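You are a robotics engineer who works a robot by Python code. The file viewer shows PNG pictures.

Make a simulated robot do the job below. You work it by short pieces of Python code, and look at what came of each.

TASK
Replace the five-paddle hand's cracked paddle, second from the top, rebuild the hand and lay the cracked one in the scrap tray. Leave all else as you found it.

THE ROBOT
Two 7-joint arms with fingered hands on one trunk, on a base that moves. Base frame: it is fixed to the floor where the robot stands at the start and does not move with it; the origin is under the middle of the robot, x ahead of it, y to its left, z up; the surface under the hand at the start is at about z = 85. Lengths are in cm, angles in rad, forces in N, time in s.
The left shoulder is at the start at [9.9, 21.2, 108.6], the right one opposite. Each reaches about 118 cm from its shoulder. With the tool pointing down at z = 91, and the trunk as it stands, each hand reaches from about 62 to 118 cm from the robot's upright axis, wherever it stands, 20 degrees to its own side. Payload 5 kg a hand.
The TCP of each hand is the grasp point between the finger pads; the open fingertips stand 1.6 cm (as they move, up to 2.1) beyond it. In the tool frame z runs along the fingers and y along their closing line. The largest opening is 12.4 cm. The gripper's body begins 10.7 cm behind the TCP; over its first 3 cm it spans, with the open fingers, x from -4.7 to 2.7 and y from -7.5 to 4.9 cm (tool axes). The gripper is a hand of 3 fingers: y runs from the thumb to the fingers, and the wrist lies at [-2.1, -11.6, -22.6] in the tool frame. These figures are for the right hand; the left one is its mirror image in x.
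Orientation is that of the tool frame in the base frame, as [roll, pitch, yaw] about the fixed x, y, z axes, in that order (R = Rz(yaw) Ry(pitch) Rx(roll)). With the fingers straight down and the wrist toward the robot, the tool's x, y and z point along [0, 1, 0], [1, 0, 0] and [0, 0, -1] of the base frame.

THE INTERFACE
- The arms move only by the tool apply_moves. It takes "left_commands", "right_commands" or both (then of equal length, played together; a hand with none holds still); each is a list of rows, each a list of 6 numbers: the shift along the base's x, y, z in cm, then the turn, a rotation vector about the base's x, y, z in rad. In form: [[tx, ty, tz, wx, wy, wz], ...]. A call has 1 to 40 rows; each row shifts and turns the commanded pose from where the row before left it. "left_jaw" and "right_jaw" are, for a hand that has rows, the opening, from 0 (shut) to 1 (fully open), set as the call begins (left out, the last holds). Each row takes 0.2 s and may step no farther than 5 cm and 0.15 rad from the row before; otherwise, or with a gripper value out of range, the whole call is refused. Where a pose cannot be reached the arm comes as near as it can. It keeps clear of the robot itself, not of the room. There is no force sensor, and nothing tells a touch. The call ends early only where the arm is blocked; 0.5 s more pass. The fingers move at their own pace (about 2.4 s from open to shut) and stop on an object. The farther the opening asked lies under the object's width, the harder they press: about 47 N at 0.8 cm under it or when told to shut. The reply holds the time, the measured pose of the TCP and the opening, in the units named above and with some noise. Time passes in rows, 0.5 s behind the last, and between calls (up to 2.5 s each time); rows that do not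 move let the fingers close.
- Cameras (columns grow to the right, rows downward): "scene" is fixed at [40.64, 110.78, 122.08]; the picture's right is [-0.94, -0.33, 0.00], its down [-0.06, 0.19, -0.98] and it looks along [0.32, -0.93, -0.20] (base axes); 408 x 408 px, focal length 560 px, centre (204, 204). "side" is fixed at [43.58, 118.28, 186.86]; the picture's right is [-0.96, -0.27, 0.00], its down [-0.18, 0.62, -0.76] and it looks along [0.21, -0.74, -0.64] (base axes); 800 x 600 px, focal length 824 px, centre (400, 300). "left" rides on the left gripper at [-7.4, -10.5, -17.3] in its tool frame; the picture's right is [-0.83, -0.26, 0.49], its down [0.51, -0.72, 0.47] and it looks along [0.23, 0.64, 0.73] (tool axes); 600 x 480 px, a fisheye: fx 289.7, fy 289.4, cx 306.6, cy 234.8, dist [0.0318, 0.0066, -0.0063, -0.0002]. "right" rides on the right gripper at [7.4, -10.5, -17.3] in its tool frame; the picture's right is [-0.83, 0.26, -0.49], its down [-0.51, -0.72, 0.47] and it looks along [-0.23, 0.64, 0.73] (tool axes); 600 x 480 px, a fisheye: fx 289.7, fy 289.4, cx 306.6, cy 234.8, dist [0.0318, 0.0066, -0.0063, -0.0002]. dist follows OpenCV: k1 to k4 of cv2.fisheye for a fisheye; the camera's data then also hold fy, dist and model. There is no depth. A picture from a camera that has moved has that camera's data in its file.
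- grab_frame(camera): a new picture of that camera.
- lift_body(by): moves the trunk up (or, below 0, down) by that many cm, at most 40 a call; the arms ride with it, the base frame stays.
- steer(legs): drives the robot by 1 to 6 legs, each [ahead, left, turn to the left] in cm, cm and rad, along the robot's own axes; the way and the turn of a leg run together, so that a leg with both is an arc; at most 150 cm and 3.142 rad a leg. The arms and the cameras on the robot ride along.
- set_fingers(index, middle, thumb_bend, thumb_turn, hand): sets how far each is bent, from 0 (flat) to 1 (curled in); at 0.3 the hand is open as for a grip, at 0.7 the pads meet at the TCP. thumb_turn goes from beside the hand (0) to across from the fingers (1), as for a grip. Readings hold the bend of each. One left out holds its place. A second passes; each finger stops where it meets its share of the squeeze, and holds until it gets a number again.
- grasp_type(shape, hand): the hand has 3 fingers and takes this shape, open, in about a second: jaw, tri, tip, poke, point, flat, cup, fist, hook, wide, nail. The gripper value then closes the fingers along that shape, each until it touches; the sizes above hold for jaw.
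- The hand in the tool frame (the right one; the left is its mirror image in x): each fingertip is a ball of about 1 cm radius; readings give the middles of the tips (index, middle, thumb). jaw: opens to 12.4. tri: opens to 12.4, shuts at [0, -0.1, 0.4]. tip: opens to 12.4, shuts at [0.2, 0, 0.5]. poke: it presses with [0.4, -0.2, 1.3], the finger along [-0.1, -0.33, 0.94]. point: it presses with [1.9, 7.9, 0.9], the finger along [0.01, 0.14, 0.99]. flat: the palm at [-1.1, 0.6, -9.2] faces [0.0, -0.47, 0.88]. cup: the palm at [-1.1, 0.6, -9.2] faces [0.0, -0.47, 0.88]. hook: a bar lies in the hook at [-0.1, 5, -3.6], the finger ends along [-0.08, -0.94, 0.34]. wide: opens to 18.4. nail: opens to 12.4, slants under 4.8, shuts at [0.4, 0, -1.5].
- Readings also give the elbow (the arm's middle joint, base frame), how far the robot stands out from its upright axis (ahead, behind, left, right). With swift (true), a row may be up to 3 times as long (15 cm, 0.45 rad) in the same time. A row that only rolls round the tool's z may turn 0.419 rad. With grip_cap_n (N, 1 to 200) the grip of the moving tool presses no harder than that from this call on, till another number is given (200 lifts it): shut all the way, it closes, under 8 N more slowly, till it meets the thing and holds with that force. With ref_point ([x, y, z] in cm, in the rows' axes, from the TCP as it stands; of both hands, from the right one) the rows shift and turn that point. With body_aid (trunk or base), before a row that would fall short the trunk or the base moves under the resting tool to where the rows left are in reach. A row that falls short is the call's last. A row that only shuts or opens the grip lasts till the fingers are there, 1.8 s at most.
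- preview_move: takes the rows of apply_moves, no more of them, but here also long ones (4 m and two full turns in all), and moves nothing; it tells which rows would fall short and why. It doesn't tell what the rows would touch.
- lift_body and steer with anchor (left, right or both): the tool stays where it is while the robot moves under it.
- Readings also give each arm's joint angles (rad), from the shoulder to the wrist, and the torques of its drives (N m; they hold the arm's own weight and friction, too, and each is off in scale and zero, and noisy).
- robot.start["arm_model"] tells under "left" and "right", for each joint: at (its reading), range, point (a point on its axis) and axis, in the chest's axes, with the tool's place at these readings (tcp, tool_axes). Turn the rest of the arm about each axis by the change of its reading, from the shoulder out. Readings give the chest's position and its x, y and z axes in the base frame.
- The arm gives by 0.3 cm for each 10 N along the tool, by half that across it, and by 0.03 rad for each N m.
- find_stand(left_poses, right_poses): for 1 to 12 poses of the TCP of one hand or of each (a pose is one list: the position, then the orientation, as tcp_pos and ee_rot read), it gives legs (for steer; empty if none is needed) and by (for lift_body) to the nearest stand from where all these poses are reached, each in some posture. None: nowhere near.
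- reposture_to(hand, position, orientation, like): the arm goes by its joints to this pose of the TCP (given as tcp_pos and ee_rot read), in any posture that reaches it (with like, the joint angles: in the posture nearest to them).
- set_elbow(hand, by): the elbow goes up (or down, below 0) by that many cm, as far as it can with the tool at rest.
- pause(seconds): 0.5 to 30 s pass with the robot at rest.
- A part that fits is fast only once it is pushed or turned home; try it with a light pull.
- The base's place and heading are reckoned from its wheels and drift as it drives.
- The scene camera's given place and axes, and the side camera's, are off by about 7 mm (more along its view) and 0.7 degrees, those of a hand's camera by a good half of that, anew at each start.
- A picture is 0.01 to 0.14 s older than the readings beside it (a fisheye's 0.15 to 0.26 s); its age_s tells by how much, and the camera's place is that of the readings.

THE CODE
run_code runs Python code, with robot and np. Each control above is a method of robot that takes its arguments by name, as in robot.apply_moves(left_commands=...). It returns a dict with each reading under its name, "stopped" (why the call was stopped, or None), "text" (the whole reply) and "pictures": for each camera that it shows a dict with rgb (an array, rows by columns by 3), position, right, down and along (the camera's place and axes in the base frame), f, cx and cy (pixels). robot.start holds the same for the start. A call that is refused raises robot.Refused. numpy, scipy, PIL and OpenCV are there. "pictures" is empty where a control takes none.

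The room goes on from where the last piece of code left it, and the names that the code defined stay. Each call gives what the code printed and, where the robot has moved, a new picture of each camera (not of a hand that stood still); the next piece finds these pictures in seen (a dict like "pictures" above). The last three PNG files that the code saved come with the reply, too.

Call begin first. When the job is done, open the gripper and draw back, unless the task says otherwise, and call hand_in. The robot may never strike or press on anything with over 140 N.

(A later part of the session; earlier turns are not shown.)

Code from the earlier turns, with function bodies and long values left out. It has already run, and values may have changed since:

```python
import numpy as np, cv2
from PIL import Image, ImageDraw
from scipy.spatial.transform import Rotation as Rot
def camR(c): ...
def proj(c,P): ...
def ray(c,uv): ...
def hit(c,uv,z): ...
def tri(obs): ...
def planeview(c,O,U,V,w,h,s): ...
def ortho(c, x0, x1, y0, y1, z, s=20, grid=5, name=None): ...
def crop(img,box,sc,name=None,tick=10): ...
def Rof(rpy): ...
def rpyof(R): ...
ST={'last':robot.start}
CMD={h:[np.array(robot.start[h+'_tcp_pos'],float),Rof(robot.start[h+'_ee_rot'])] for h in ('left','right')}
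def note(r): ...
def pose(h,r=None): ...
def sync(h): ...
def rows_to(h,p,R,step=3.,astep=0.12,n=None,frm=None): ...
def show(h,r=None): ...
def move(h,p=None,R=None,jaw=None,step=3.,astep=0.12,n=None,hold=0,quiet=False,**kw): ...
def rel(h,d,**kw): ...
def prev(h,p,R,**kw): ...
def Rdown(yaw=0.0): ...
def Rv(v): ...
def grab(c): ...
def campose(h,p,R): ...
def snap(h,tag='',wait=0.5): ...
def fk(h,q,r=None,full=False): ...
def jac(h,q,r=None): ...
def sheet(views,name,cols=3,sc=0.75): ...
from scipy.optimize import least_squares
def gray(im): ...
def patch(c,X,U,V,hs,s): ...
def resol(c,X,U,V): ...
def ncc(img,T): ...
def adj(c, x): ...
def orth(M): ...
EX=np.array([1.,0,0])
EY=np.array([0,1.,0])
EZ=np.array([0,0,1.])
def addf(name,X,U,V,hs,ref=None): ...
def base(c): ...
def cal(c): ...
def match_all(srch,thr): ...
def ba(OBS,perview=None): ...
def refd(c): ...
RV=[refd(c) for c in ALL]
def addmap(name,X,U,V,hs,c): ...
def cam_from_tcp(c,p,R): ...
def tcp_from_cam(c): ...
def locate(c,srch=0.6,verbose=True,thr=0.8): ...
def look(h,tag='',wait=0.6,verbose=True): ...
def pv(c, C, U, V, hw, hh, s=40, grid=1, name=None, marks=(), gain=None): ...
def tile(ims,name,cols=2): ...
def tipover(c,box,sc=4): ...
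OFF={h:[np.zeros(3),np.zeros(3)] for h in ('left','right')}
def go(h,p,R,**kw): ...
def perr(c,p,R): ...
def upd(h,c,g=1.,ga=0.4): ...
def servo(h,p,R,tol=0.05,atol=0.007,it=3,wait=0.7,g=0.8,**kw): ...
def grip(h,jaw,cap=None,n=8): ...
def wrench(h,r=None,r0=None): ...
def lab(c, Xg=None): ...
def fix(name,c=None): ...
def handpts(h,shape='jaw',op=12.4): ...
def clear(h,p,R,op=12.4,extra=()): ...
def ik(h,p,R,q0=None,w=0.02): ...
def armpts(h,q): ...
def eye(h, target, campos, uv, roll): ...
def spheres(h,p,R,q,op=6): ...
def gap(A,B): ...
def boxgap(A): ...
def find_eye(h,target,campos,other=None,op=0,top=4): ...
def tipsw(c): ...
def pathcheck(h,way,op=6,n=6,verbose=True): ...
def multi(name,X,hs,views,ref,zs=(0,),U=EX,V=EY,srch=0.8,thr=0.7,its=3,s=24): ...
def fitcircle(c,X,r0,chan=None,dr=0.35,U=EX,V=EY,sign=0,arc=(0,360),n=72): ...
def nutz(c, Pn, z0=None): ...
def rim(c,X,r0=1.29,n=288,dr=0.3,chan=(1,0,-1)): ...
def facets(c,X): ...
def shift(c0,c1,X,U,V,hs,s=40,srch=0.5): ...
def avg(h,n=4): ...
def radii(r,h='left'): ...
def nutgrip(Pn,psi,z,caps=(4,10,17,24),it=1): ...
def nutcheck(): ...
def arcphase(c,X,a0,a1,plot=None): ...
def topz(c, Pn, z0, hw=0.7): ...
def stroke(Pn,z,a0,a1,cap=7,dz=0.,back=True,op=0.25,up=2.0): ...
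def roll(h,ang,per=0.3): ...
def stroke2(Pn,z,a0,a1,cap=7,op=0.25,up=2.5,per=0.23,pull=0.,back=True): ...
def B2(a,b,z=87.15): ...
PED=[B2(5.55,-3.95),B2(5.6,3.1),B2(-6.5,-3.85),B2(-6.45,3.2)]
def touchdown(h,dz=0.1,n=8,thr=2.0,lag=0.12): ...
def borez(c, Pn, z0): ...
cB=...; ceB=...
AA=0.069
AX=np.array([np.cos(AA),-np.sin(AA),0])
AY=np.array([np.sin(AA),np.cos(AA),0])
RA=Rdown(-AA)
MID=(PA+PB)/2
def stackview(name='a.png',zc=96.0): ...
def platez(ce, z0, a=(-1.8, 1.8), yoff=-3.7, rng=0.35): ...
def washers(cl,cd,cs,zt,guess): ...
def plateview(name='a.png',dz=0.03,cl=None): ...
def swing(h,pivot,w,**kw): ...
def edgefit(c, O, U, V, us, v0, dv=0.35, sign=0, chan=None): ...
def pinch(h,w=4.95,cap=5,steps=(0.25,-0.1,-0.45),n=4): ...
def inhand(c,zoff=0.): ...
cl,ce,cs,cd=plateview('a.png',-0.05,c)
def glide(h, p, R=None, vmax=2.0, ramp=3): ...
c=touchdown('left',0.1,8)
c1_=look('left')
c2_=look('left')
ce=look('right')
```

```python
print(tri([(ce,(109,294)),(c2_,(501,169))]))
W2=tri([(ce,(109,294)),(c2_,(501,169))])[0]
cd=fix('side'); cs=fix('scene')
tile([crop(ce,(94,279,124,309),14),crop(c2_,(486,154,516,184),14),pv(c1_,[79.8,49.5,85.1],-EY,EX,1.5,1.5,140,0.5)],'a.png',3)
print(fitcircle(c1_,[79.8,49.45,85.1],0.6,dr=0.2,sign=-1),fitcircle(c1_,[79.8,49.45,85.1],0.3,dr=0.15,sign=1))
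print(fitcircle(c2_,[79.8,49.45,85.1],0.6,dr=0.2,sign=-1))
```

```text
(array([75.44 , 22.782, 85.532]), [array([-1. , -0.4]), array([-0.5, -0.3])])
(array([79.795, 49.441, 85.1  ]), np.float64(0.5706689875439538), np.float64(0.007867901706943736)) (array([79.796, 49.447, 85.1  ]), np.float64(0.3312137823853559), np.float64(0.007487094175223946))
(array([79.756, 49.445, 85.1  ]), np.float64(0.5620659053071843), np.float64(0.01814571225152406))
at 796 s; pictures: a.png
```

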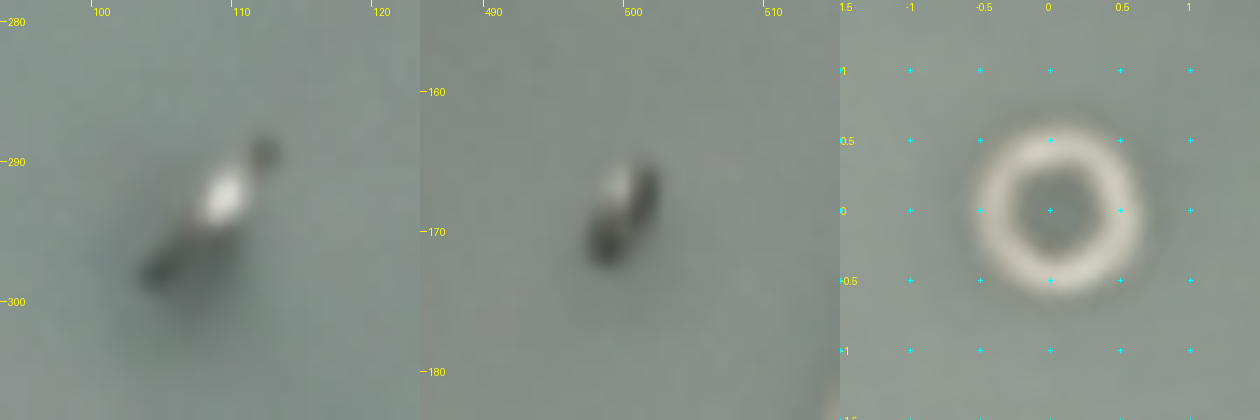

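```python
r=go('left',[78,44,108],RA,quiet=True)
r=go('left',[69.5,27,101.3],RA,quiet=True)
ims=[]
def fingershot(label,zc=101.5,hw=4.6,hh=2.6,s=65):
    cl=look('left',wait=0.5,verbose=False); ce=look('right',wait=0.5,verbose=False); T=tipsw(cl); O=cl['vp'].copy(); O[2]+=0.3
    mk=[((t-O)@AX,t[2]-O[2],1.0) for t in T[[0,2]]]
    I=pv(ce,O,AX,EZ,hw,hh,s,0.5,gain=0.75,marks=mk); ImageDraw.Draw(I).text((250,20),label,fill=(255,0,0)); return I
r=note(robot.grasp_type(shape='nail',hand='left'))
for op in (6.2,5.3,4.7,2.2,0.9):
    r=grip('left',op/12.4,5,10 if op==6.2 else 6); ims.append(fingershot('nail %g'%op))
r=note(robot.grasp_type(shape='tip',hand='left')); r=grip('left',4.7/12.4,5,12); ims.append(fingershot('tip 4.7'))
tile(ims,'a.png',2)
```

```text
grip left open 6.22 tips [[-0.08, 4.07, -0.24], [1.33, -0.41, -5.72], [-0.08, -4.21, -0.5]] bend [0.53, 0.93, 0.45, 1.0] pos [69.25, 26.99, 101.2]
grip left open 5.31 tips [[-0.14, 3.6, -0.99], [1.33, -0.41, -5.72], [-0.19, -3.72, -1.21]] bend [0.59, 0.93, 0.43, 1.0] pos [69.25, 27.0, 101.2]
grip left open 4.83 tips [[-0.23, 3.34, -1.44], [1.29, -0.53, -5.74], [-0.25, -3.41, -1.73]] bend [0.64, 0.93, 0.45, 1.0] pos [69.25, 27.0, 101.2]
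grip left open 2.37 tips [[-0.43, 2.12, -1.57], [1.29, -0.53, -5.74], [-0.31, -2.2, -1.59]] bend [0.72, 0.93, 0.5, 1.0] pos [69.25, 27.0, 101.2]
grip left open 1.0 tips [[-0.59, 1.36, -1.54], [1.34, -0.39, -5.63], [-0.29, -1.72, -1.69]] bend [0.74, 0.93, 0.5, 1.0] pos [69.25, 27.0, 101.2]
grip left open 4.76 tips [[-0.14, 3.24, 0.54], [1.29, -0.44, -5.7], [0.0, -3.47, 0.38]] bend [0.54, 0.93, 0.55, 1.0] pos [69.25, 27.0, 101.2]
at 824 s; pictures: scene, left, side, a.png
```

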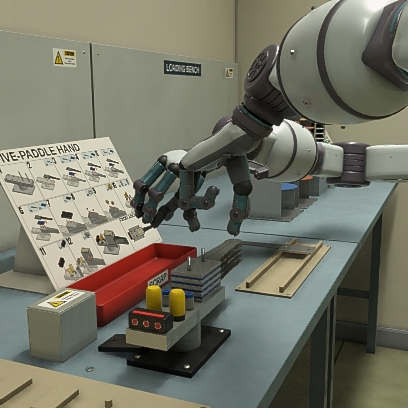

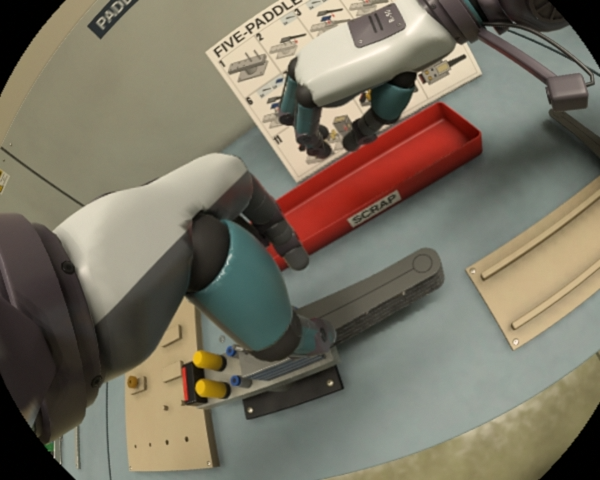

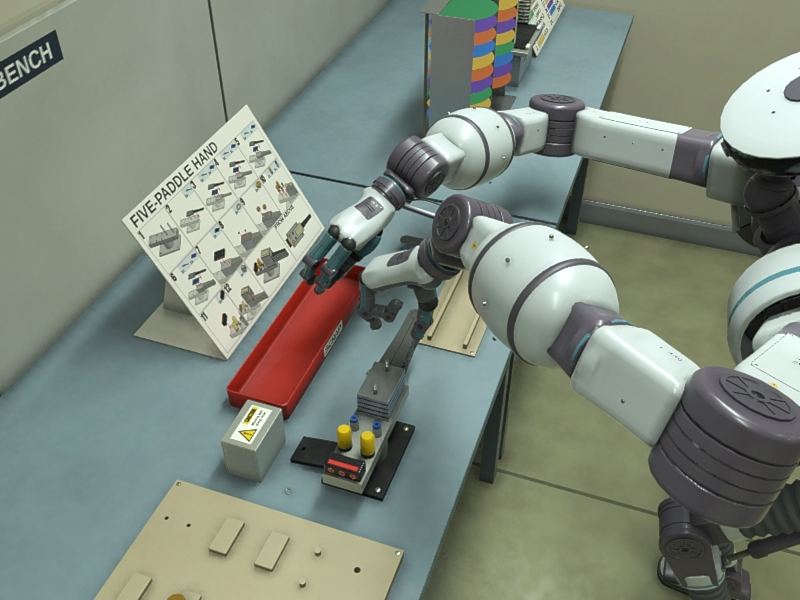

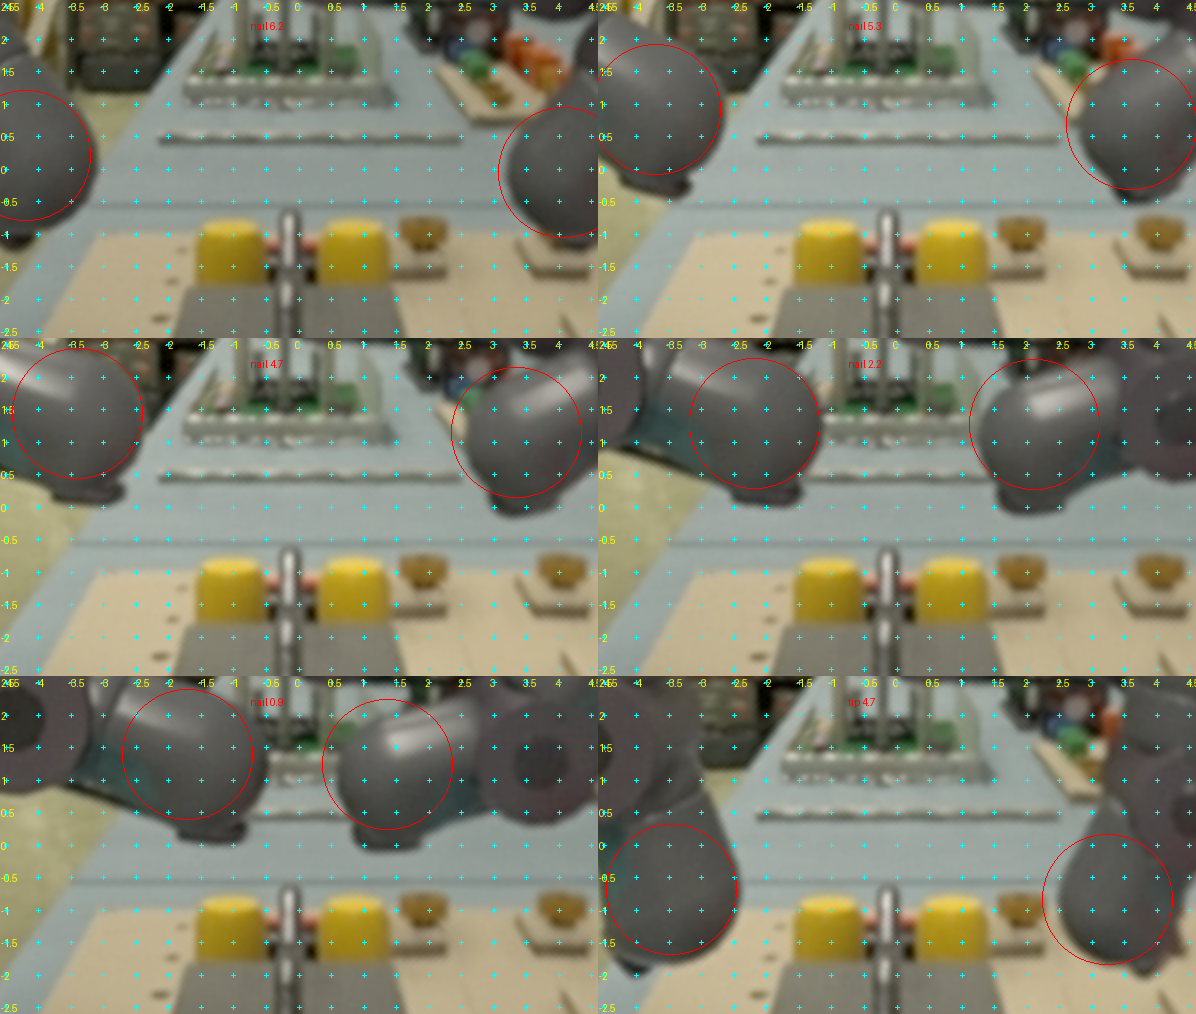

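```python
r=go('left',[74,36,106],RA,quiet=True)
r=go('left',[86,50,102],Rdown(-0.3),quiet=True)
c3_=look('left')
H=[]
for g in ([80.3,41.75,85.2],[75.1,41.95,85.2]):
    obs=[]
    for c in (c1_,c2_,c3_):
        g2=hit(c1_,proj(c1_,g),86.1)
        X,rr,e=fitcircle(c,g2,0.3,dr=0.25,sign=1); obs.append((c,proj(c,X))); print(X,rr,e)
    X,e=tri(obs); print('hole',X,e); H.append(X)
H=np.array(H); PC=H.mean(0); PU=(H[0]-H[1])/np.linalg.norm(H[0]-H[1]); print(PC,PU,np.linalg.norm(H[0]-H[1]))
PV=np.cross(EZ,PU); PV/=np.linalg.norm(PV)
tile([pv(c,PC,-PV,PU,3.5,4.5,60,0.5,gain=0.5) for c in (c1_,c2_,c3_)],'a.png',3)
```

```text
loc left 8 res 0.04 tcp [ 85.978  49.928 101.96 ] vis-read [-0.02  0.12  0.  ] [ 0.001  0.    -0.001]
[80.174 41.96  86.1  ] 0.34592837595677006 0.008723229724550863
[80.259 41.914 86.1  ] 0.18375973857928893 0.02536309755039945
[80.346 41.839 86.1  ] 0.16941321984354685 0.016805790829050885
hole [80.253 41.91  86.13 ] [array([-0. , -0.9]), array([ 0. , -0.1]), array([0.1, 0.9])]
[75.144 42.151 86.1  ] 0.3472522213338153 0.008458897908100144
[75.277 42.129 86.1  ] 0.31589361024400836 0.01740153202131628
[75.249 42.25  86.1  ] 0.33044518876699674 0.011061978480737228
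hole [75.193 42.325 86.775] [array([-0.3, -0. ]), array([ 0. , -0.2]), array([0.1, 0.1])]
[77.723 42.118 86.452] [ 0.989 -0.081 -0.126] 5.117629187356921
at 828 s; pictures: scene, left, side, a.png
```

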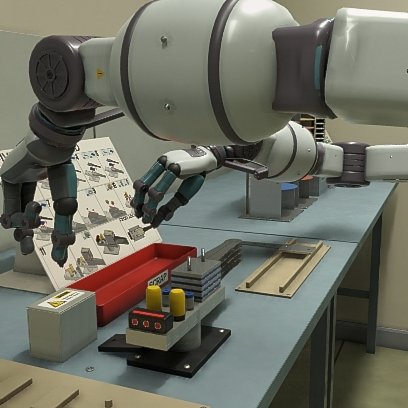

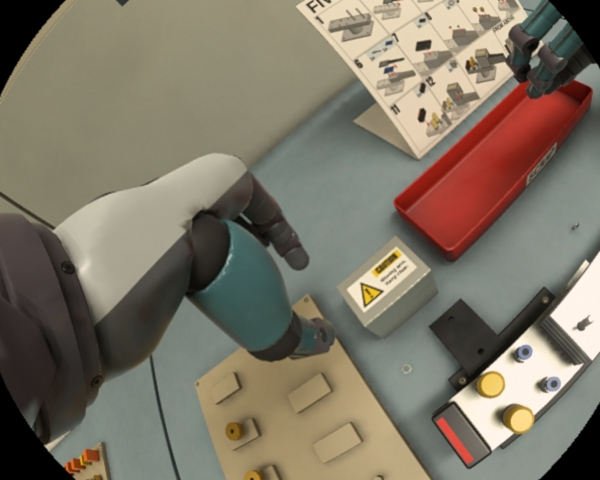

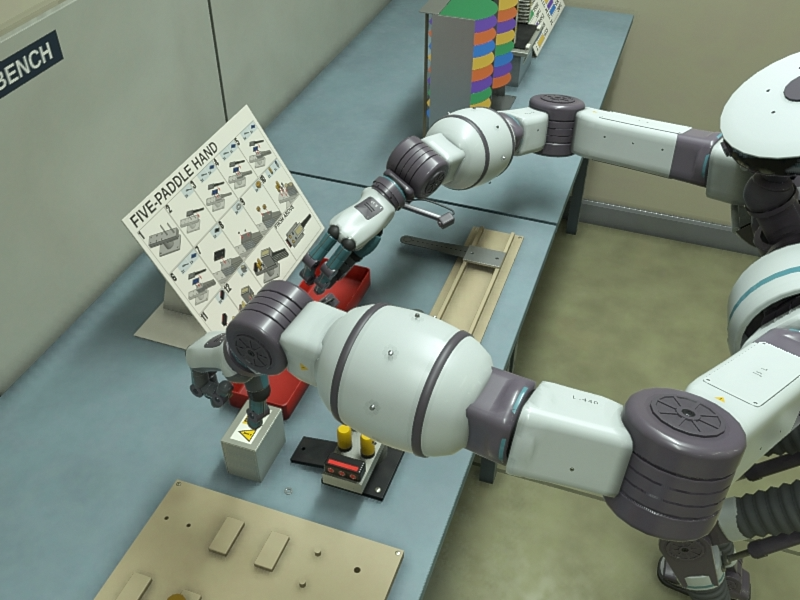

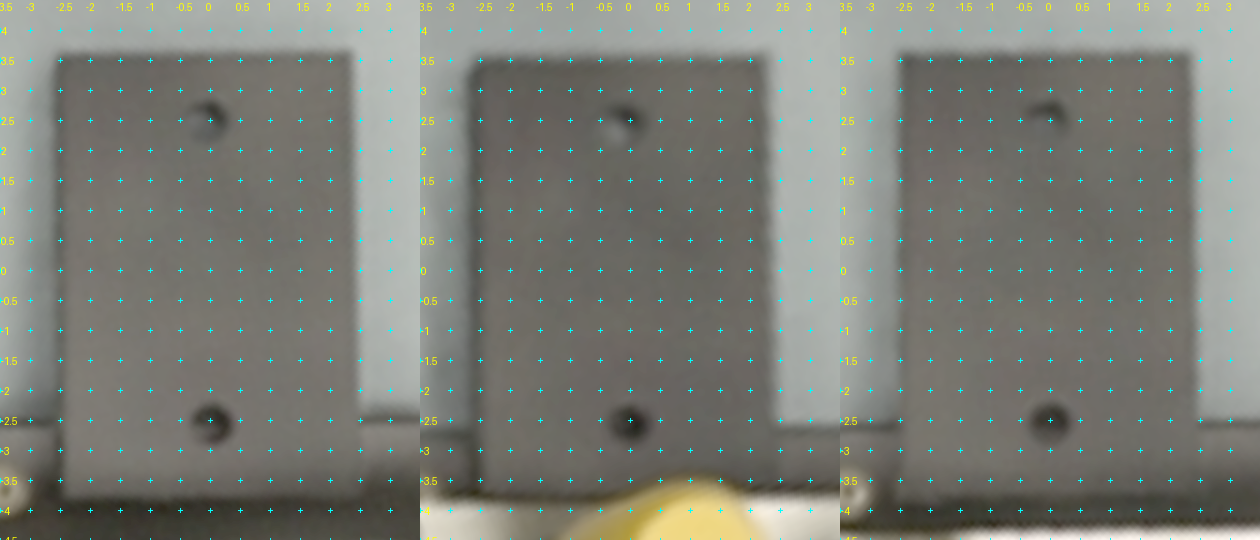

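```python
src11=r'''
def boxedges(L,W,T):
    # part frame: x across, y along, z up, origin in the middle of the top face
    E=[]; a,b=W/2,L/2
    for s in (1,-1):
        E+=[((s*a,-b,0),(s*a,b,0),[(0,0,1),(s,0,0)]),((-a,s*b,0),(a,s*b,0),[(0,0,1),(0,s,0)]),
            ((s*a,-b,-T),(s*a,b,-T),[(0,0,-1),(s,0,0)]),((-a,s*b,-T),(a,s*b,-T),[(0,0,-1),(0,s,0)])]
    return E
def edgepts(c,E,p,R,sil=False,ds=0.25):
    X=[];D=[]
    for a,b,ns in E:
        a=np.array(a,float);b=np.array(b,float); v=c['position']-(p+R@(a+b)/2); v/=np.linalg.norm(v)
        f=[(R@np.array(n,float))@v>0.03 for n in ns]
        if not any(f) or (sil and all(f)): continue
        n=max(2,int(np.linalg.norm(b-a)/ds))
        for t in (np.arange(n)+.5)/n:
            if min(t,1-t)*np.linalg.norm(b-a)>0.15 or n<4: X.append(a+(b-a)*t); D.append((b-a)/np.linalg.norm(b-a))
    return np.array(X),np.array(D)
def fitpose(views,E,p,R,rng=(3,2,1.5,1.2),sil=True,sig=(0.5,0.1),mask=None,gmin=3.,verbose=True):
    p=np.array(p,float); p0=p.copy(); R0=R.copy(); x=np.zeros(6)
    for rg in rng:
        p=p0+x[:3]; R=Rv(x[3:])@R0; data=[]
        for k,c in enumerate(views):
            X,D=edgepts(c,E,p,R,sil)
            if mask is not None:
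                m=mask(k,c,X,p+X@R.T); X=X[m]; D=D[m]
            if len(X)==0: continue
            uv=proj(c,p+X@R.T); t=proj(c,p+(X+0.05*D)@R.T)-uv; t/=np.linalg.norm(t,axis=1,keepdims=True); n=np.c_[-t[:,1],t[:,0]]
            s=np.linspace(-rg-0.5,rg+0.5,int(8*rg+5)); S=(uv[:,None,:]+s[None,:,None]*n[:,None,:]).astype(np.float32)
            pr=cv2.remap(c['rgb'].astype(np.float32),S[...,0],S[...,1],cv2.INTER_CUBIC); d=np.linalg.norm(np.diff(pr,axis=1),axis=2)/(s[1]-s[0])/1.73
            sm=(s[1:]+s[:-1])/2; j=d.argmax(1); ok=(j>0)&(j<d.shape[1]-1)&(d.max(1)>gmin)
            w=np.maximum(d-0.6*d.max(1,keepdims=True),0)*(np.abs(sm[None]-sm[j][:,None])<1.3)+1e-9; off=(w*sm).sum(1)/w.sum(1)
            if ok.any(): data.append((c,X[ok],(uv+off[:,None]*n)[ok],n[ok]))
        def res(x):
            R=Rv(x[3:])@R0; out=[((proj(c,p0+x[:3]+X@R.T)-q)*n).sum(1)/0.25 for c,X,q,n in data]
            r=np.concatenate(out); r=np.sign(r)*np.sqrt(2*np.log1p(r*r/2))*0.5
            return np.r_[r,x[:3]/sig[0],x[3:]/np.asarray(sig[1])]
        x=least_squares(res,x,x_scale=[.1]*3+[.02]*3).x
    p=p0+x[:3]; R=Rv(x[3:])@R0
    if verbose: print('fit',np.round(p,3),'rot',np.round(Rot.from_matrix(R).as_rotvec(),4),[(len(X),round(float(np.median(np.abs(((proj(c,p+X@R.T)-q)*n).sum(1)))),2)) for c,X,q,n in data])
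    return p,R
def overlay(c,E,p,R,half=None,size=430,extra=()):
    X,D=edgepts(c,E,p,R,False,0.2); uv=proj(c,p+X@R.T); ctr=(uv.min(0)+uv.max(0))/2; half=half or int(np.ptp(uv,axis=0).max()/2*1.35+4)
    box=np.round(np.r_[ctr-half,ctr+half]).astype(int); sc=size/(2*half)
    im=crop(np.clip(255*(c['rgb']/255.)**0.7,0,255).astype(np.uint8),box,sc,tick=0); d=ImageDraw.Draw(im)
    for q in (uv-box[:2]+.5)*sc: d.point(tuple(q),fill=(255,0,0)); d.point((q[0]+1,q[1]),fill=(255,0,0))
    for Xe in extra:
        for q in (proj(c,np.atleast_2d(Xe))-box[:2]+.5)*sc: d.point(tuple(q),fill=(0,255,0))
    return im
def ring(C,r,R=np.eye(3),n=40):
    th=np.linspace(0,2*np.pi,n,endpoint=False); return np.asarray(C)+np.c_[r*np.cos(th),r*np.sin(th),0*th]@R.T
RS=Rv([0,0,-AA])
'''
open('h11.py','w').write(src11); exec(src11)
EP=boxedges(7.43,4.93,0.635)
cs=fix('scene'); cd=fix('side'); ce=look('right',verbose=False)
print(fitpose([cB,ceB],EP,MID+[0,0,97.02],RS,sil=True))
Rp=Rv([0,0,-0.066])@Rv([0,0.13,0])@Rv([0,0,-np.pi/2])
vs=[c1_,c2_,c3_,cs,cd,ce]
pp,Rp=fitpose(vs,EP,[77.68,42.15,86.25],Rp,mask=lambda k,c,X,W:W[:,0]>75.6)
print(Rp)
tile([overlay(c,EP,pp,Rp,extra=[ring(pp+Rp@[0,s*2.54,0],0.33,Rp) for s in (1,-1)]) for c in vs],'a.png',3)
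```

```text
fit [69.706 34.279 97.058] rot [ 0.012 -0.002 -0.056] [(84, 0.26), (85, 0.12)]
(array([69.706, 34.279, 97.058]), array([[ 0.998,  0.056, -0.003],
       [-0.056,  0.998, -0.012],
       [ 0.002,  0.012,  1.   ]]))
fit [77.751 42.138 86.261] rot [-0.135  0.128 -1.644] [(58, 0.14), (60, 0.12), (61, 0.26), (48, 0.21), (60, 0.1), (61, 0.33)]
[[-0.076  0.983  0.165]
 [-0.997 -0.077 -0.002]
 [ 0.01  -0.164  0.986]]
at 828 s; pictures: scene, side, a.png
```

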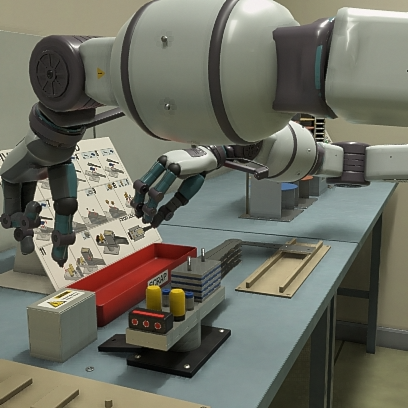

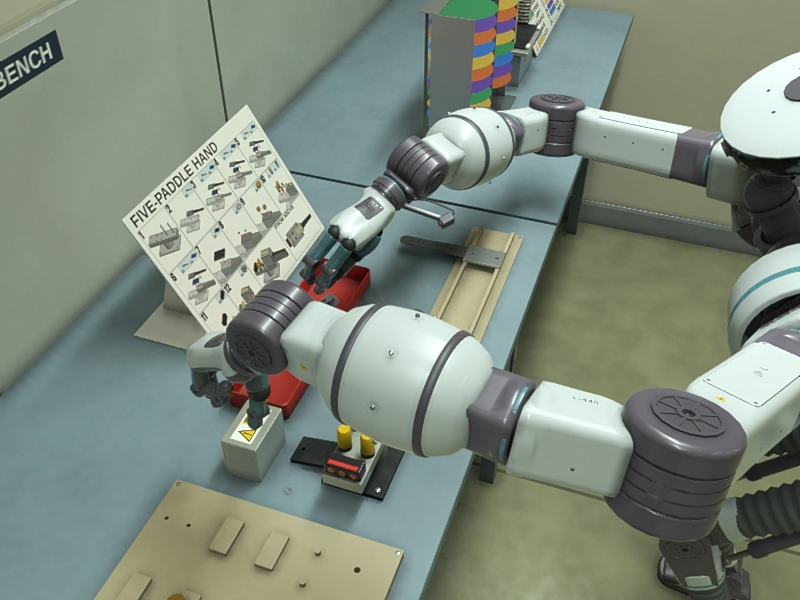

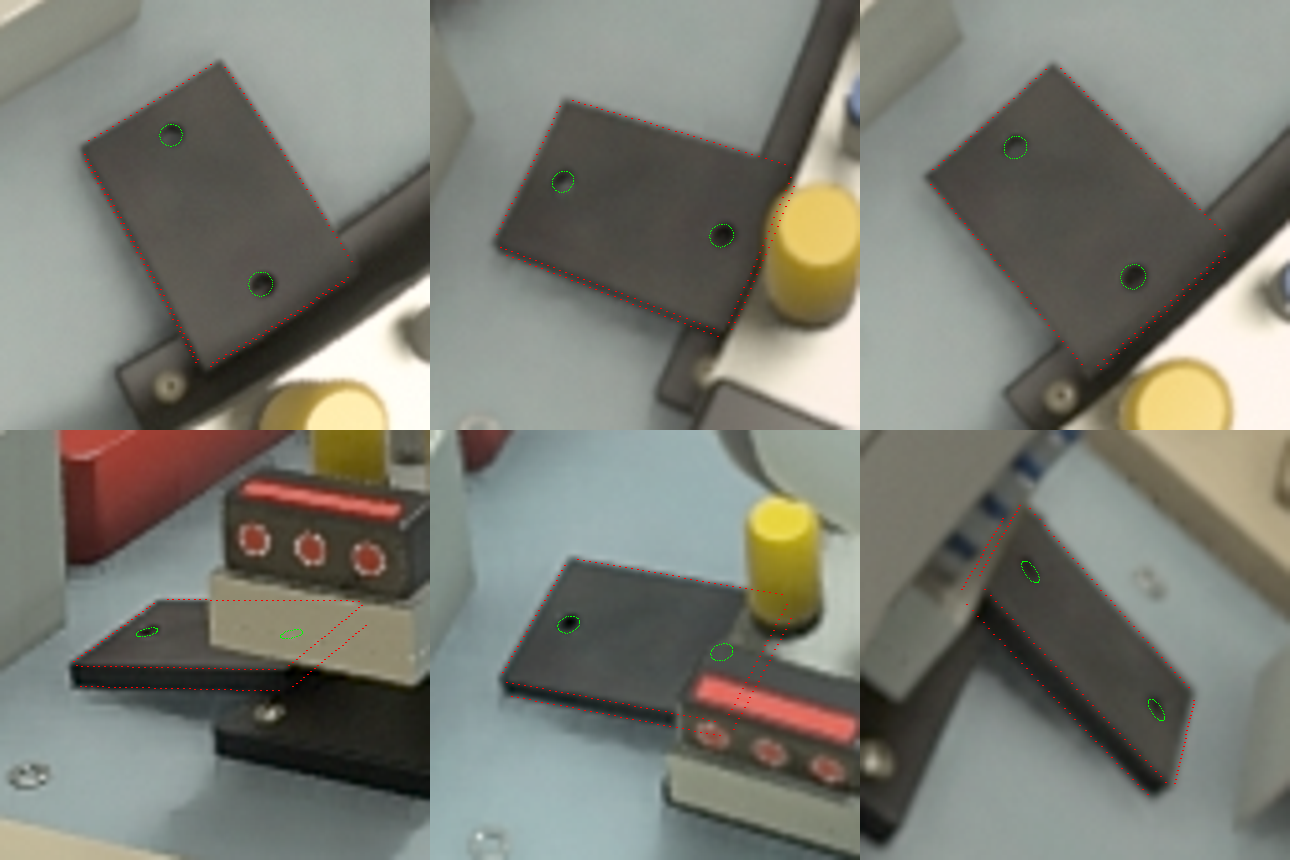

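```python
NO=np.array([-0.32,0.03,-0.52]); NR=Rv([0.04,0,0])
def nailpose(X,Rg,h='left'):
    R=Rg@NR.T; o=NO*[1 if h=='left' else -1,1,1]; return np.asarray(X,float)-R@o,R
def partgrip(Rp,flip=False):
    # grasp frame for a part frame (x across, y along, z up): tool y = part x
    y=Rp[:,0]*(-1 if flip else 1); z=-Rp[:,2]; return np.array([np.cross(y,z),y,z]).T
r=note(robot.grasp_type(shape='nail',hand='left')); r=grip('left',4.75/12.4,5,12)
Rg=partgrip(Rp); Xg=pp-0.27*Rp[:,2]
pG,RG=nailpose(Xg,Rg); print(pG,rpyof(RG))
pathcheck('left',[([80,45,104],Rdown(-1.0)),(pG+10*Rp[:,2],RG),(pG+3*Rp[:,2],RG)],4.7)
r=go('left',[80,45,104],Rdown(-1.0),quiet=True)
r=go('left',pG+10*Rp[:,2],RG,quiet=True)
c=servo('left',pG+2.5*Rp[:,2],RG,step=1.5,it=2)
cs=fix('scene')
tile([overlay(c,EP,pp,Rp,size=600),crop(cs,(85,300,165,380),7.5)],'a.png',2)
```

```text
grip left open 5.35 tips [[-0.27, 3.48, -0.79], [1.29, -0.19, -6.89], [-0.3, -3.11, -1.47]] bend [0.61, 1.0, 0.46, 1.0] pos [85.99, 49.82, 101.96]
[77.936 42.125 85.428] [ 3.091  0.165 -0.078]
  leg box 5.4 other 18.0 ik 0.00 [-0.37  2.06  1.12  1.35  2.27 -1.23 -0.84]
  leg box 2.8 other 14.7 ik 0.00 [-0.64  2.26  1.19  1.03  2.51 -1.65 -1.45]
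  leg box 1.6 other 14.8 ik 0.00 [-0.71  2.22  1.18  1.1   2.5  -1.56 -1.49]
 servo left n 7 err [-0.096  0.022 -0.079] [-0.008 -0.002  0.   ] read-vis [-0.01 -0.02 -0.03]
 servo left n 7 err [ 0.026 -0.023 -0.122] [-0.008 -0.002  0.   ] read-vis [-0.01  0.   -0.08]
 servo left n 7 err [-0.019  0.066 -0.022] [ 0.002 -0.007  0.001] read-vis [-0.02 -0.02 -0.05]
at 845 s; pictures: scene, left, side, a.png
```

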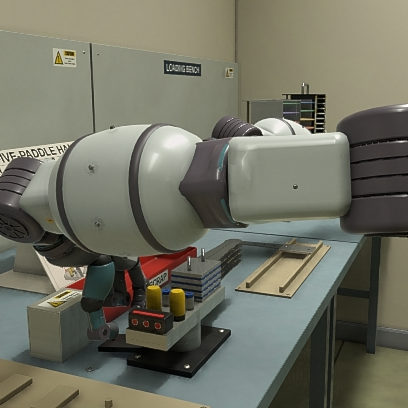

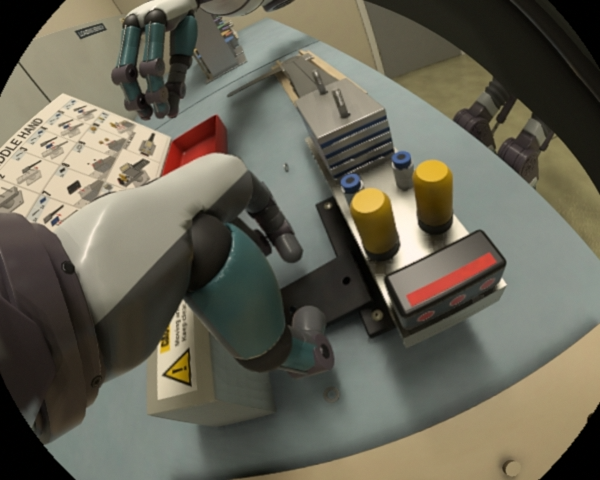

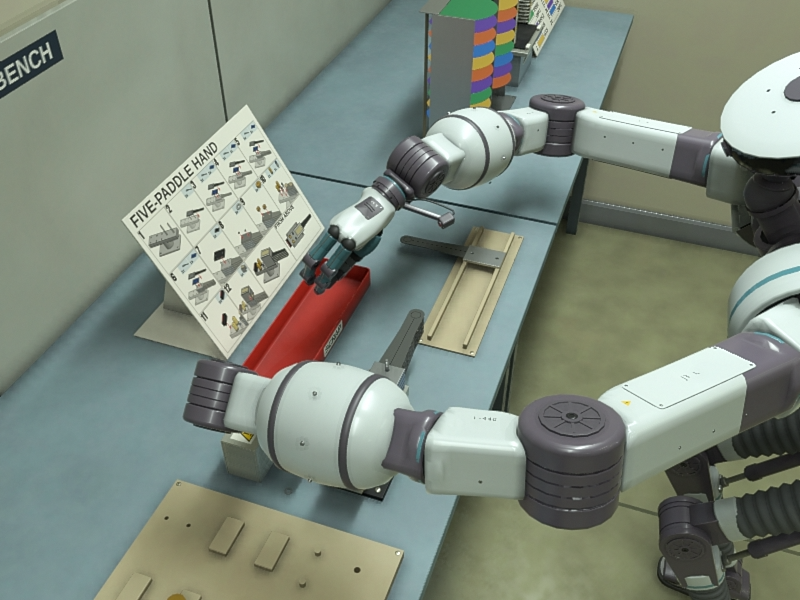

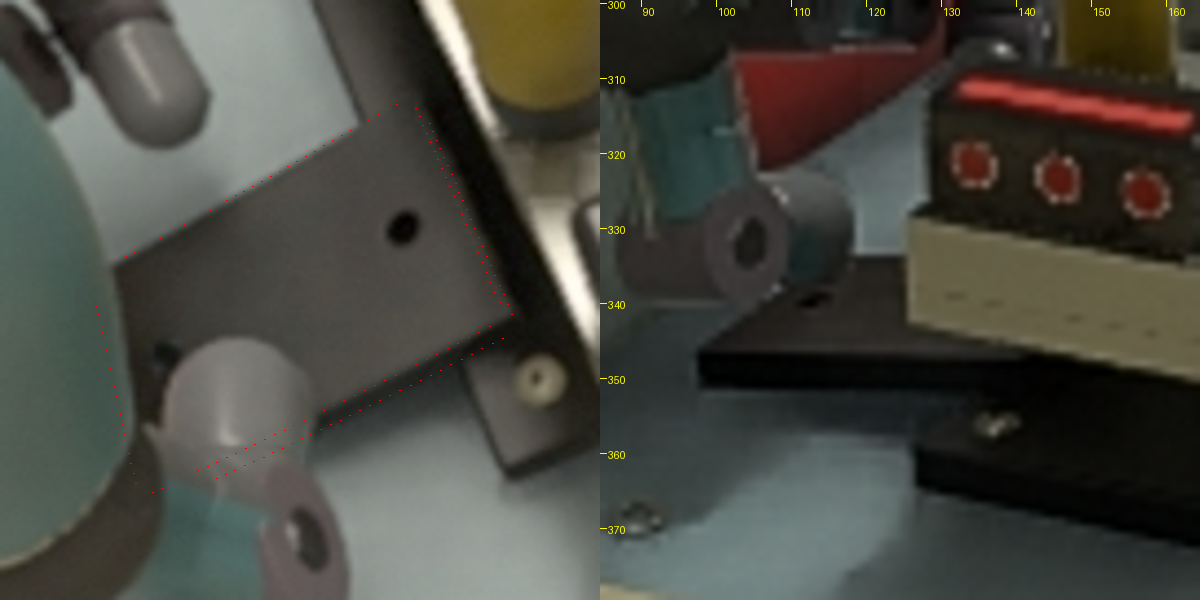

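```python
print(ST['last']['left_fingertips'],ST['last']['left_opening'],ST['last']['left_bend'])
r=grip('left',5.6/12.4,200,5)
r=grip('left',4.7/12.4,200,5)
```

```text
[[-0.27, 3.48, -0.79], [1.29, -0.19, -6.89], [-0.3, -3.11, -1.47]] 5.35 [0.61, 1.0, 0.46, 1.0]
grip left open 5.58 tips [[-0.17, 3.69, -0.87], [1.34, -0.6, -5.67], [-0.18, -3.88, -1.01]] bend [0.58, 0.93, 0.43, 1.0] pos [78.31, 42.16, 87.83]
grip left open 4.65 tips [[-0.35, 3.4, -1.35], [1.34, -0.6, -5.67], [-0.26, -3.38, -1.57]] bend [0.64, 0.93, 0.45, 1.0] pos [78.31, 42.16, 87.83]
at 848 s; pictures: scene, left, side
```

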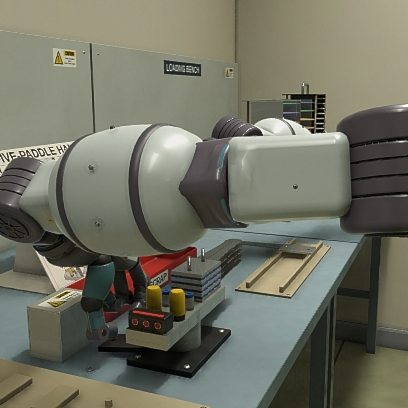

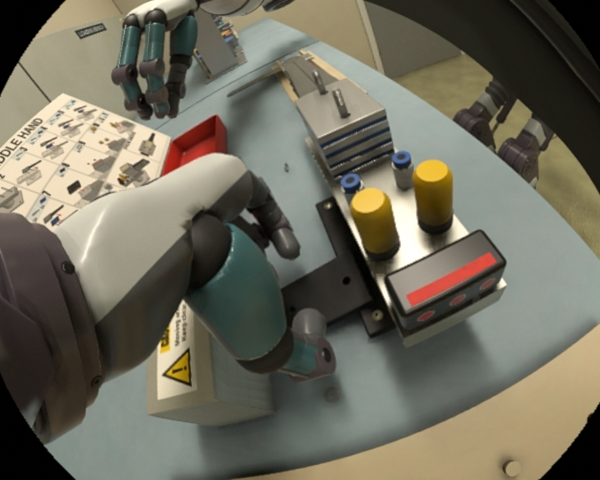

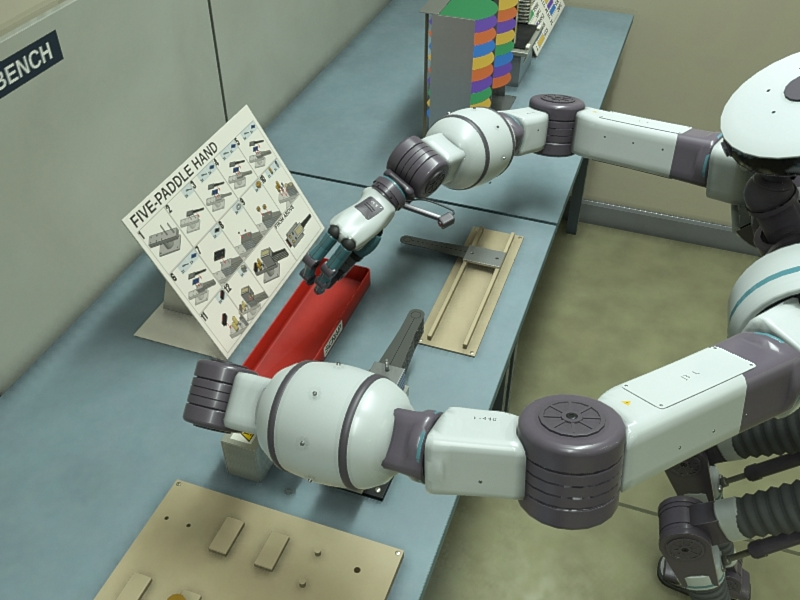

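```python
c=servo('left',pG,RG,step=0.6,it=2)
r00=avg('left',2)
for op,cap in ((4.3,8),(3.95,8),(3.6,8)):
    r=grip('left',op/12.4,cap,4); print('    F',np.round(wrench('left',r,r00)[:3],1))
cG=look('left'); cs=fix('scene'); ce=look('right',verbose=False)
p1,R1=fitpose([cG,cs,ce],EP,pp,Rp,rng=(2,1.5,1.2))
tile([overlay(v,EP,p1,R1,size=430) for v in (cG,cs,ce)],'a.png',3)
```

```text
servo left n 7 err [ 0.049  0.02  -0.023] [ 0.002 -0.007  0.   ] read-vis [-0.   -0.03 -0.06]
 servo left n 7 err [0.058 0.017 0.009] [-0.001  0.002 -0.001] read-vis [-0.02 -0.04 -0.1 ]
 servo left n 7 err [-0.15   0.111  0.118] [ 0.     0.003 -0.   ] read-vis [-0.05 -0.03 -0.02]
grip left open 4.32 tips [[-0.29, 3.2, -1.44], [1.3, -0.42, -6.72], [-0.29, -3.18, -1.67]] bend [0.66, 0.99, 0.49, 1.0] pos [77.74, 42.21, 85.56]
    F [-0.6 -0.2 -1.4]
grip left open 4.24 tips [[-0.36, 3.24, -1.35], [1.35, -0.39, -7.01], [-0.37, -3.13, -1.54]] bend [0.66, 1.0, 0.49, 1.0] pos [77.8, 42.08, 85.53]
    F [-2.2 -0.4 -1.6]
grip left open 4.24 tips [[-0.36, 3.24, -1.35], [1.35, -0.39, -7.01], [-0.37, -3.13, -1.54]] bend [0.66, 1.0, 0.49, 1.0] pos [77.8, 42.08, 85.53]
    F [-0.1  0.1 -2.8]
loc left 7 res 0.09 tcp [77.853 42.143 85.579] vis-read [0.05 0.06 0.05] [-0.001 -0.001  0.002]
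fit [77.742 42.062 86.273] rot [-0.176  0.128 -1.659] [(55, 0.19), (66, 0.37), (70, 0.51)]
at 858 s; pictures: scene, left, side, a.png
```

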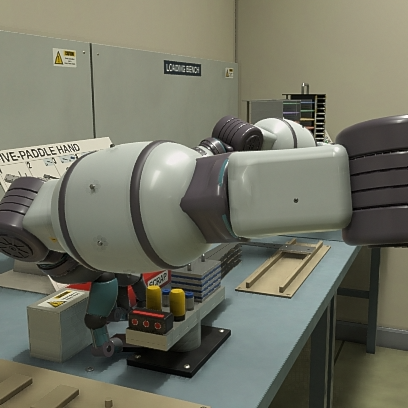

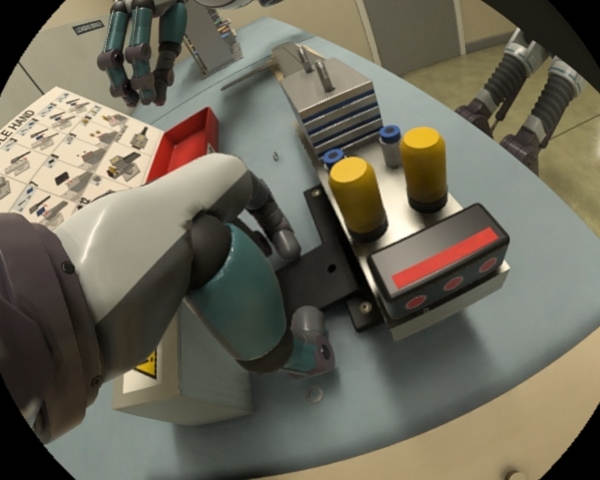

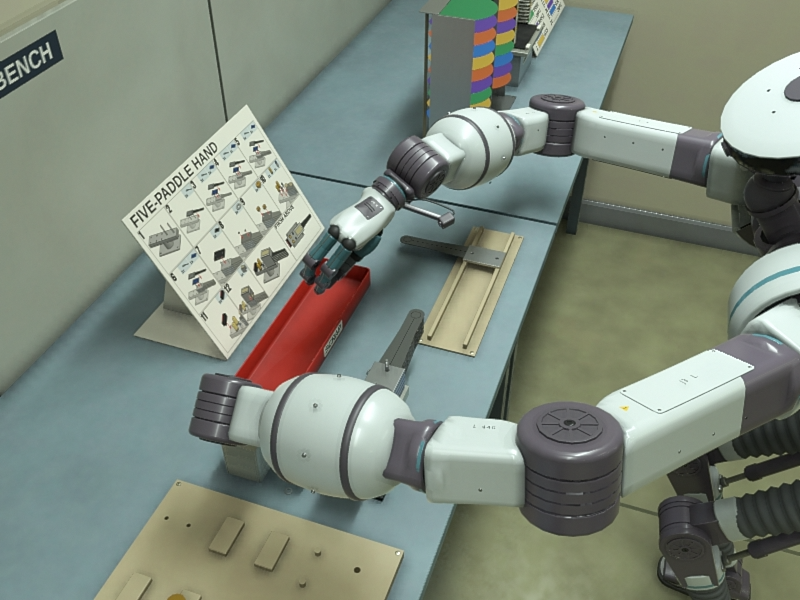

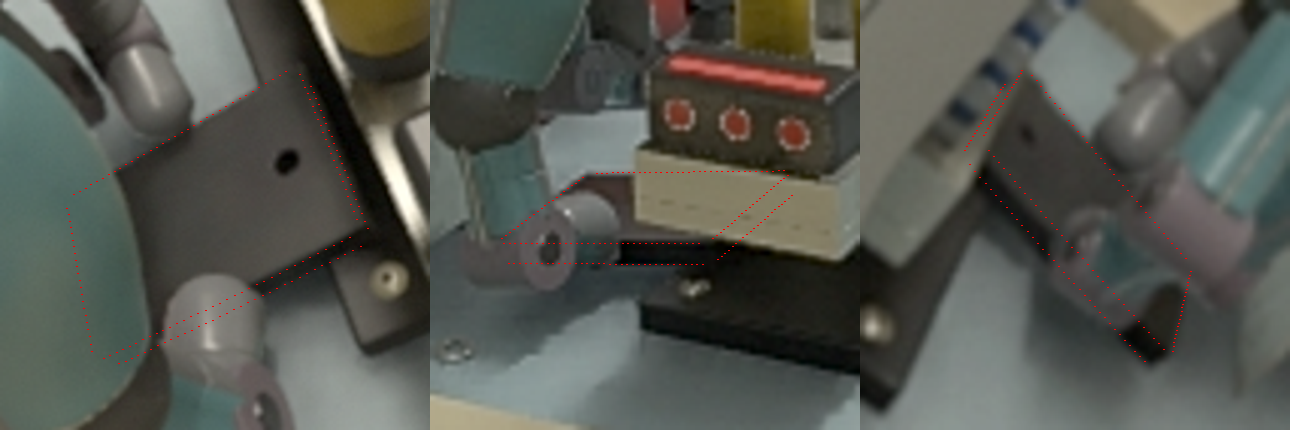

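```python
def inhand2(c,E,rel0,others=(),mask=None,sig=(0.3,0.06),rng=(2,1.5,1.2),sil=True):
    p=c['vp']+c['vR']@rel0[0]; R=c['vR']@rel0[1]
    p,R=fitpose([c]+list(others),E,p,R,rng=rng,sig=sig,mask=mask,verbose=False,sil=sil)
    rl=(c['vR'].T@(p-c['vp']),c['vR'].T@R)
    print('  inhand',np.round(rl[0],3),'dR',np.round(Rot.from_matrix(rl[1]@rel0[1].T).as_rotvec(),3),'open',ST['last'][c['h']+'_opening'],'t',ST['last']['time'])
    return rl,p,R
def holeuv(c,uv,r=5):
    g=gray(c['rgb']); u,v=np.round(uv).astype(int)
    for it in range(2):
        w=g[v-r:v+r+1,u-r:u+r+1]; w=np.maximum(np.percentile(w,70)-w-4,0); vv,uu=np.mgrid[v-r:v+r+1,u-r:u+r+1]; q=np.array([(w*uu).sum(),(w*vv).sum()])/(w.sum()+1e-9); u,v=np.round(q).astype(int)
    return np.round(q,2)
print(holeuv(cG,(331,268)))
rl0=(cG['vR'].T@(pp-cG['vp']),cG['vR'].T@Rp)
r=rel('left',0.8*Rp[:,2],step=0.2,quiet=True)
c=look('left',verbose=False); print(holeuv(c,(331,268)),ST['last']['left_opening'],ST['last']['left_fingertips'])
c=look('left',wait=3,verbose=False); print(holeuv(c,(331,268)),ST['last']['left_opening'])
cs=fix('scene'); ce=look('right',verbose=False)
rl,p1,R1=inhand2(c,EP,rl0,[cs,ce])
tile([overlay(v,EP,p1,R1,size=430) for v in (c,cs,ce)],'a.png',3)
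```

```text
[331.38 267.97]
[334.77 271.37] 4.18 [[-0.36, 3.24, -1.35], [1.35, -0.39, -7.01], [-0.37, -3.13, -1.54]]
[335.13 271.01] 4.17
  inhand [ 0.014  0.063 -0.571] dR [ 0.052 -0.016 -0.054] open 4.17 t 863.1
at 863 s; pictures: scene, left, side, a.png
```

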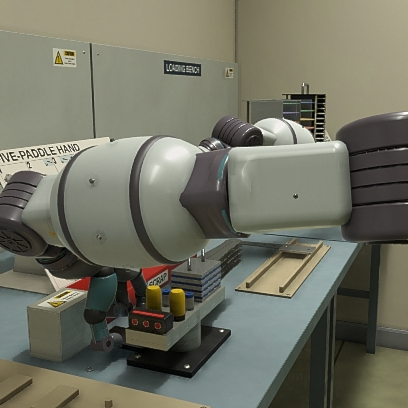

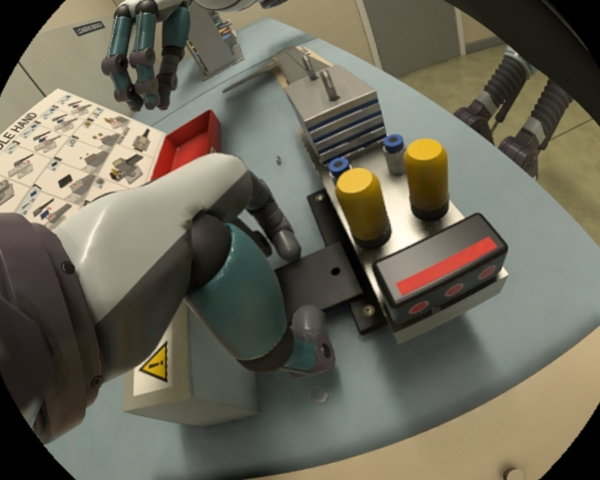

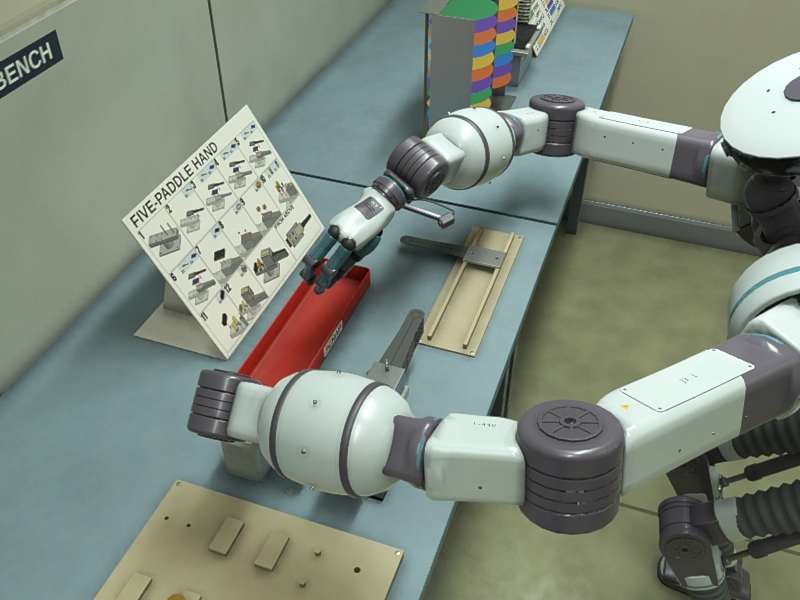

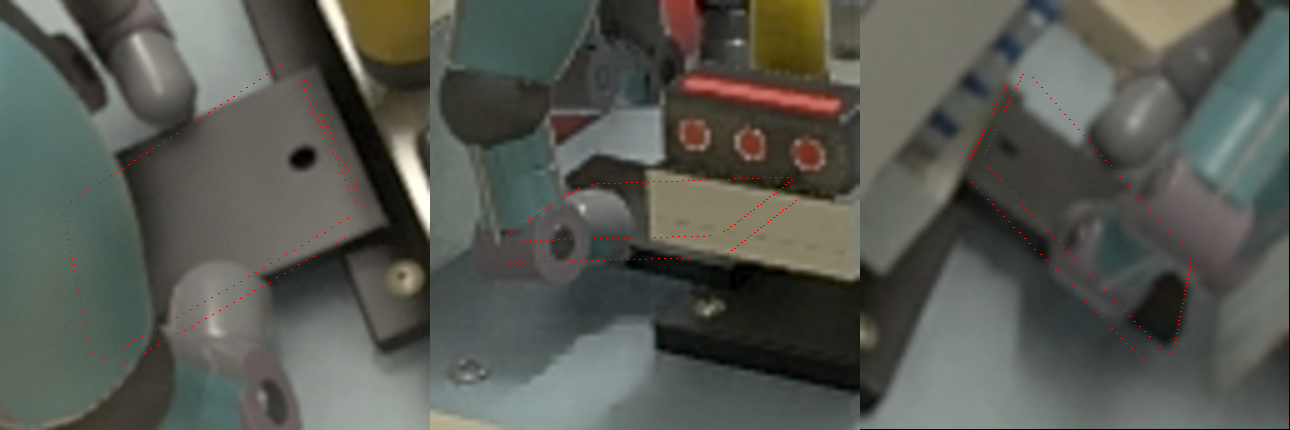

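```python
r=rel('left',-0.85*Rp[:,2],step=0.2,quiet=True)
r=grip('left',4.8/12.4,200,4)
r=rel('left',3*Rp[:,2],step=0.7,quiet=True)
r=rel('left',7*Rp[:,2],step=1.5,quiet=True)
r=go('left',[84,48,103],Rdown(-1.0),quiet=True)
c3_=look('left'); cs=fix('scene'); ce=look('right',verbose=False)
pp,Rp=fitpose([c3_,cs,ce],EP,pp,Rp,mask=lambda k,c,X,W:W[:,0]>75.6); print(Rp)
tile([overlay(v,EP,pp,Rp,size=330) for v in (c3_,cs,ce)],'a.png',3)
# spare paddle in the stored views
tile([pv(RV[i],[69,-14.6,86.9],-AY,AX,4,13,34,1) for i in (2,3,8,9)],'b.png',4)
```

```text
grip left open 4.86 tips [[-0.21, 3.39, -1.37], [1.37, -0.48, -5.79], [-0.3, -3.52, -1.56]] bend [0.64, 0.94, 0.45, 1.0] pos [77.84, 41.99, 85.41]
loc left 22 res 0.13 tcp [ 83.846  47.895 103.096] vis-read [0.02 0.04 0.08] [0.    0.    0.001]
fit [77.679 41.934 86.22 ] rot [-0.123  0.122 -1.637] [(60, 0.17), (51, 0.22), (60, 0.28)]
[[-0.07   0.986  0.154]
 [-0.998 -0.07  -0.004]
 [ 0.006 -0.154  0.988]]
at 872 s; pictures: scene, left, side, a.png, b.png
```

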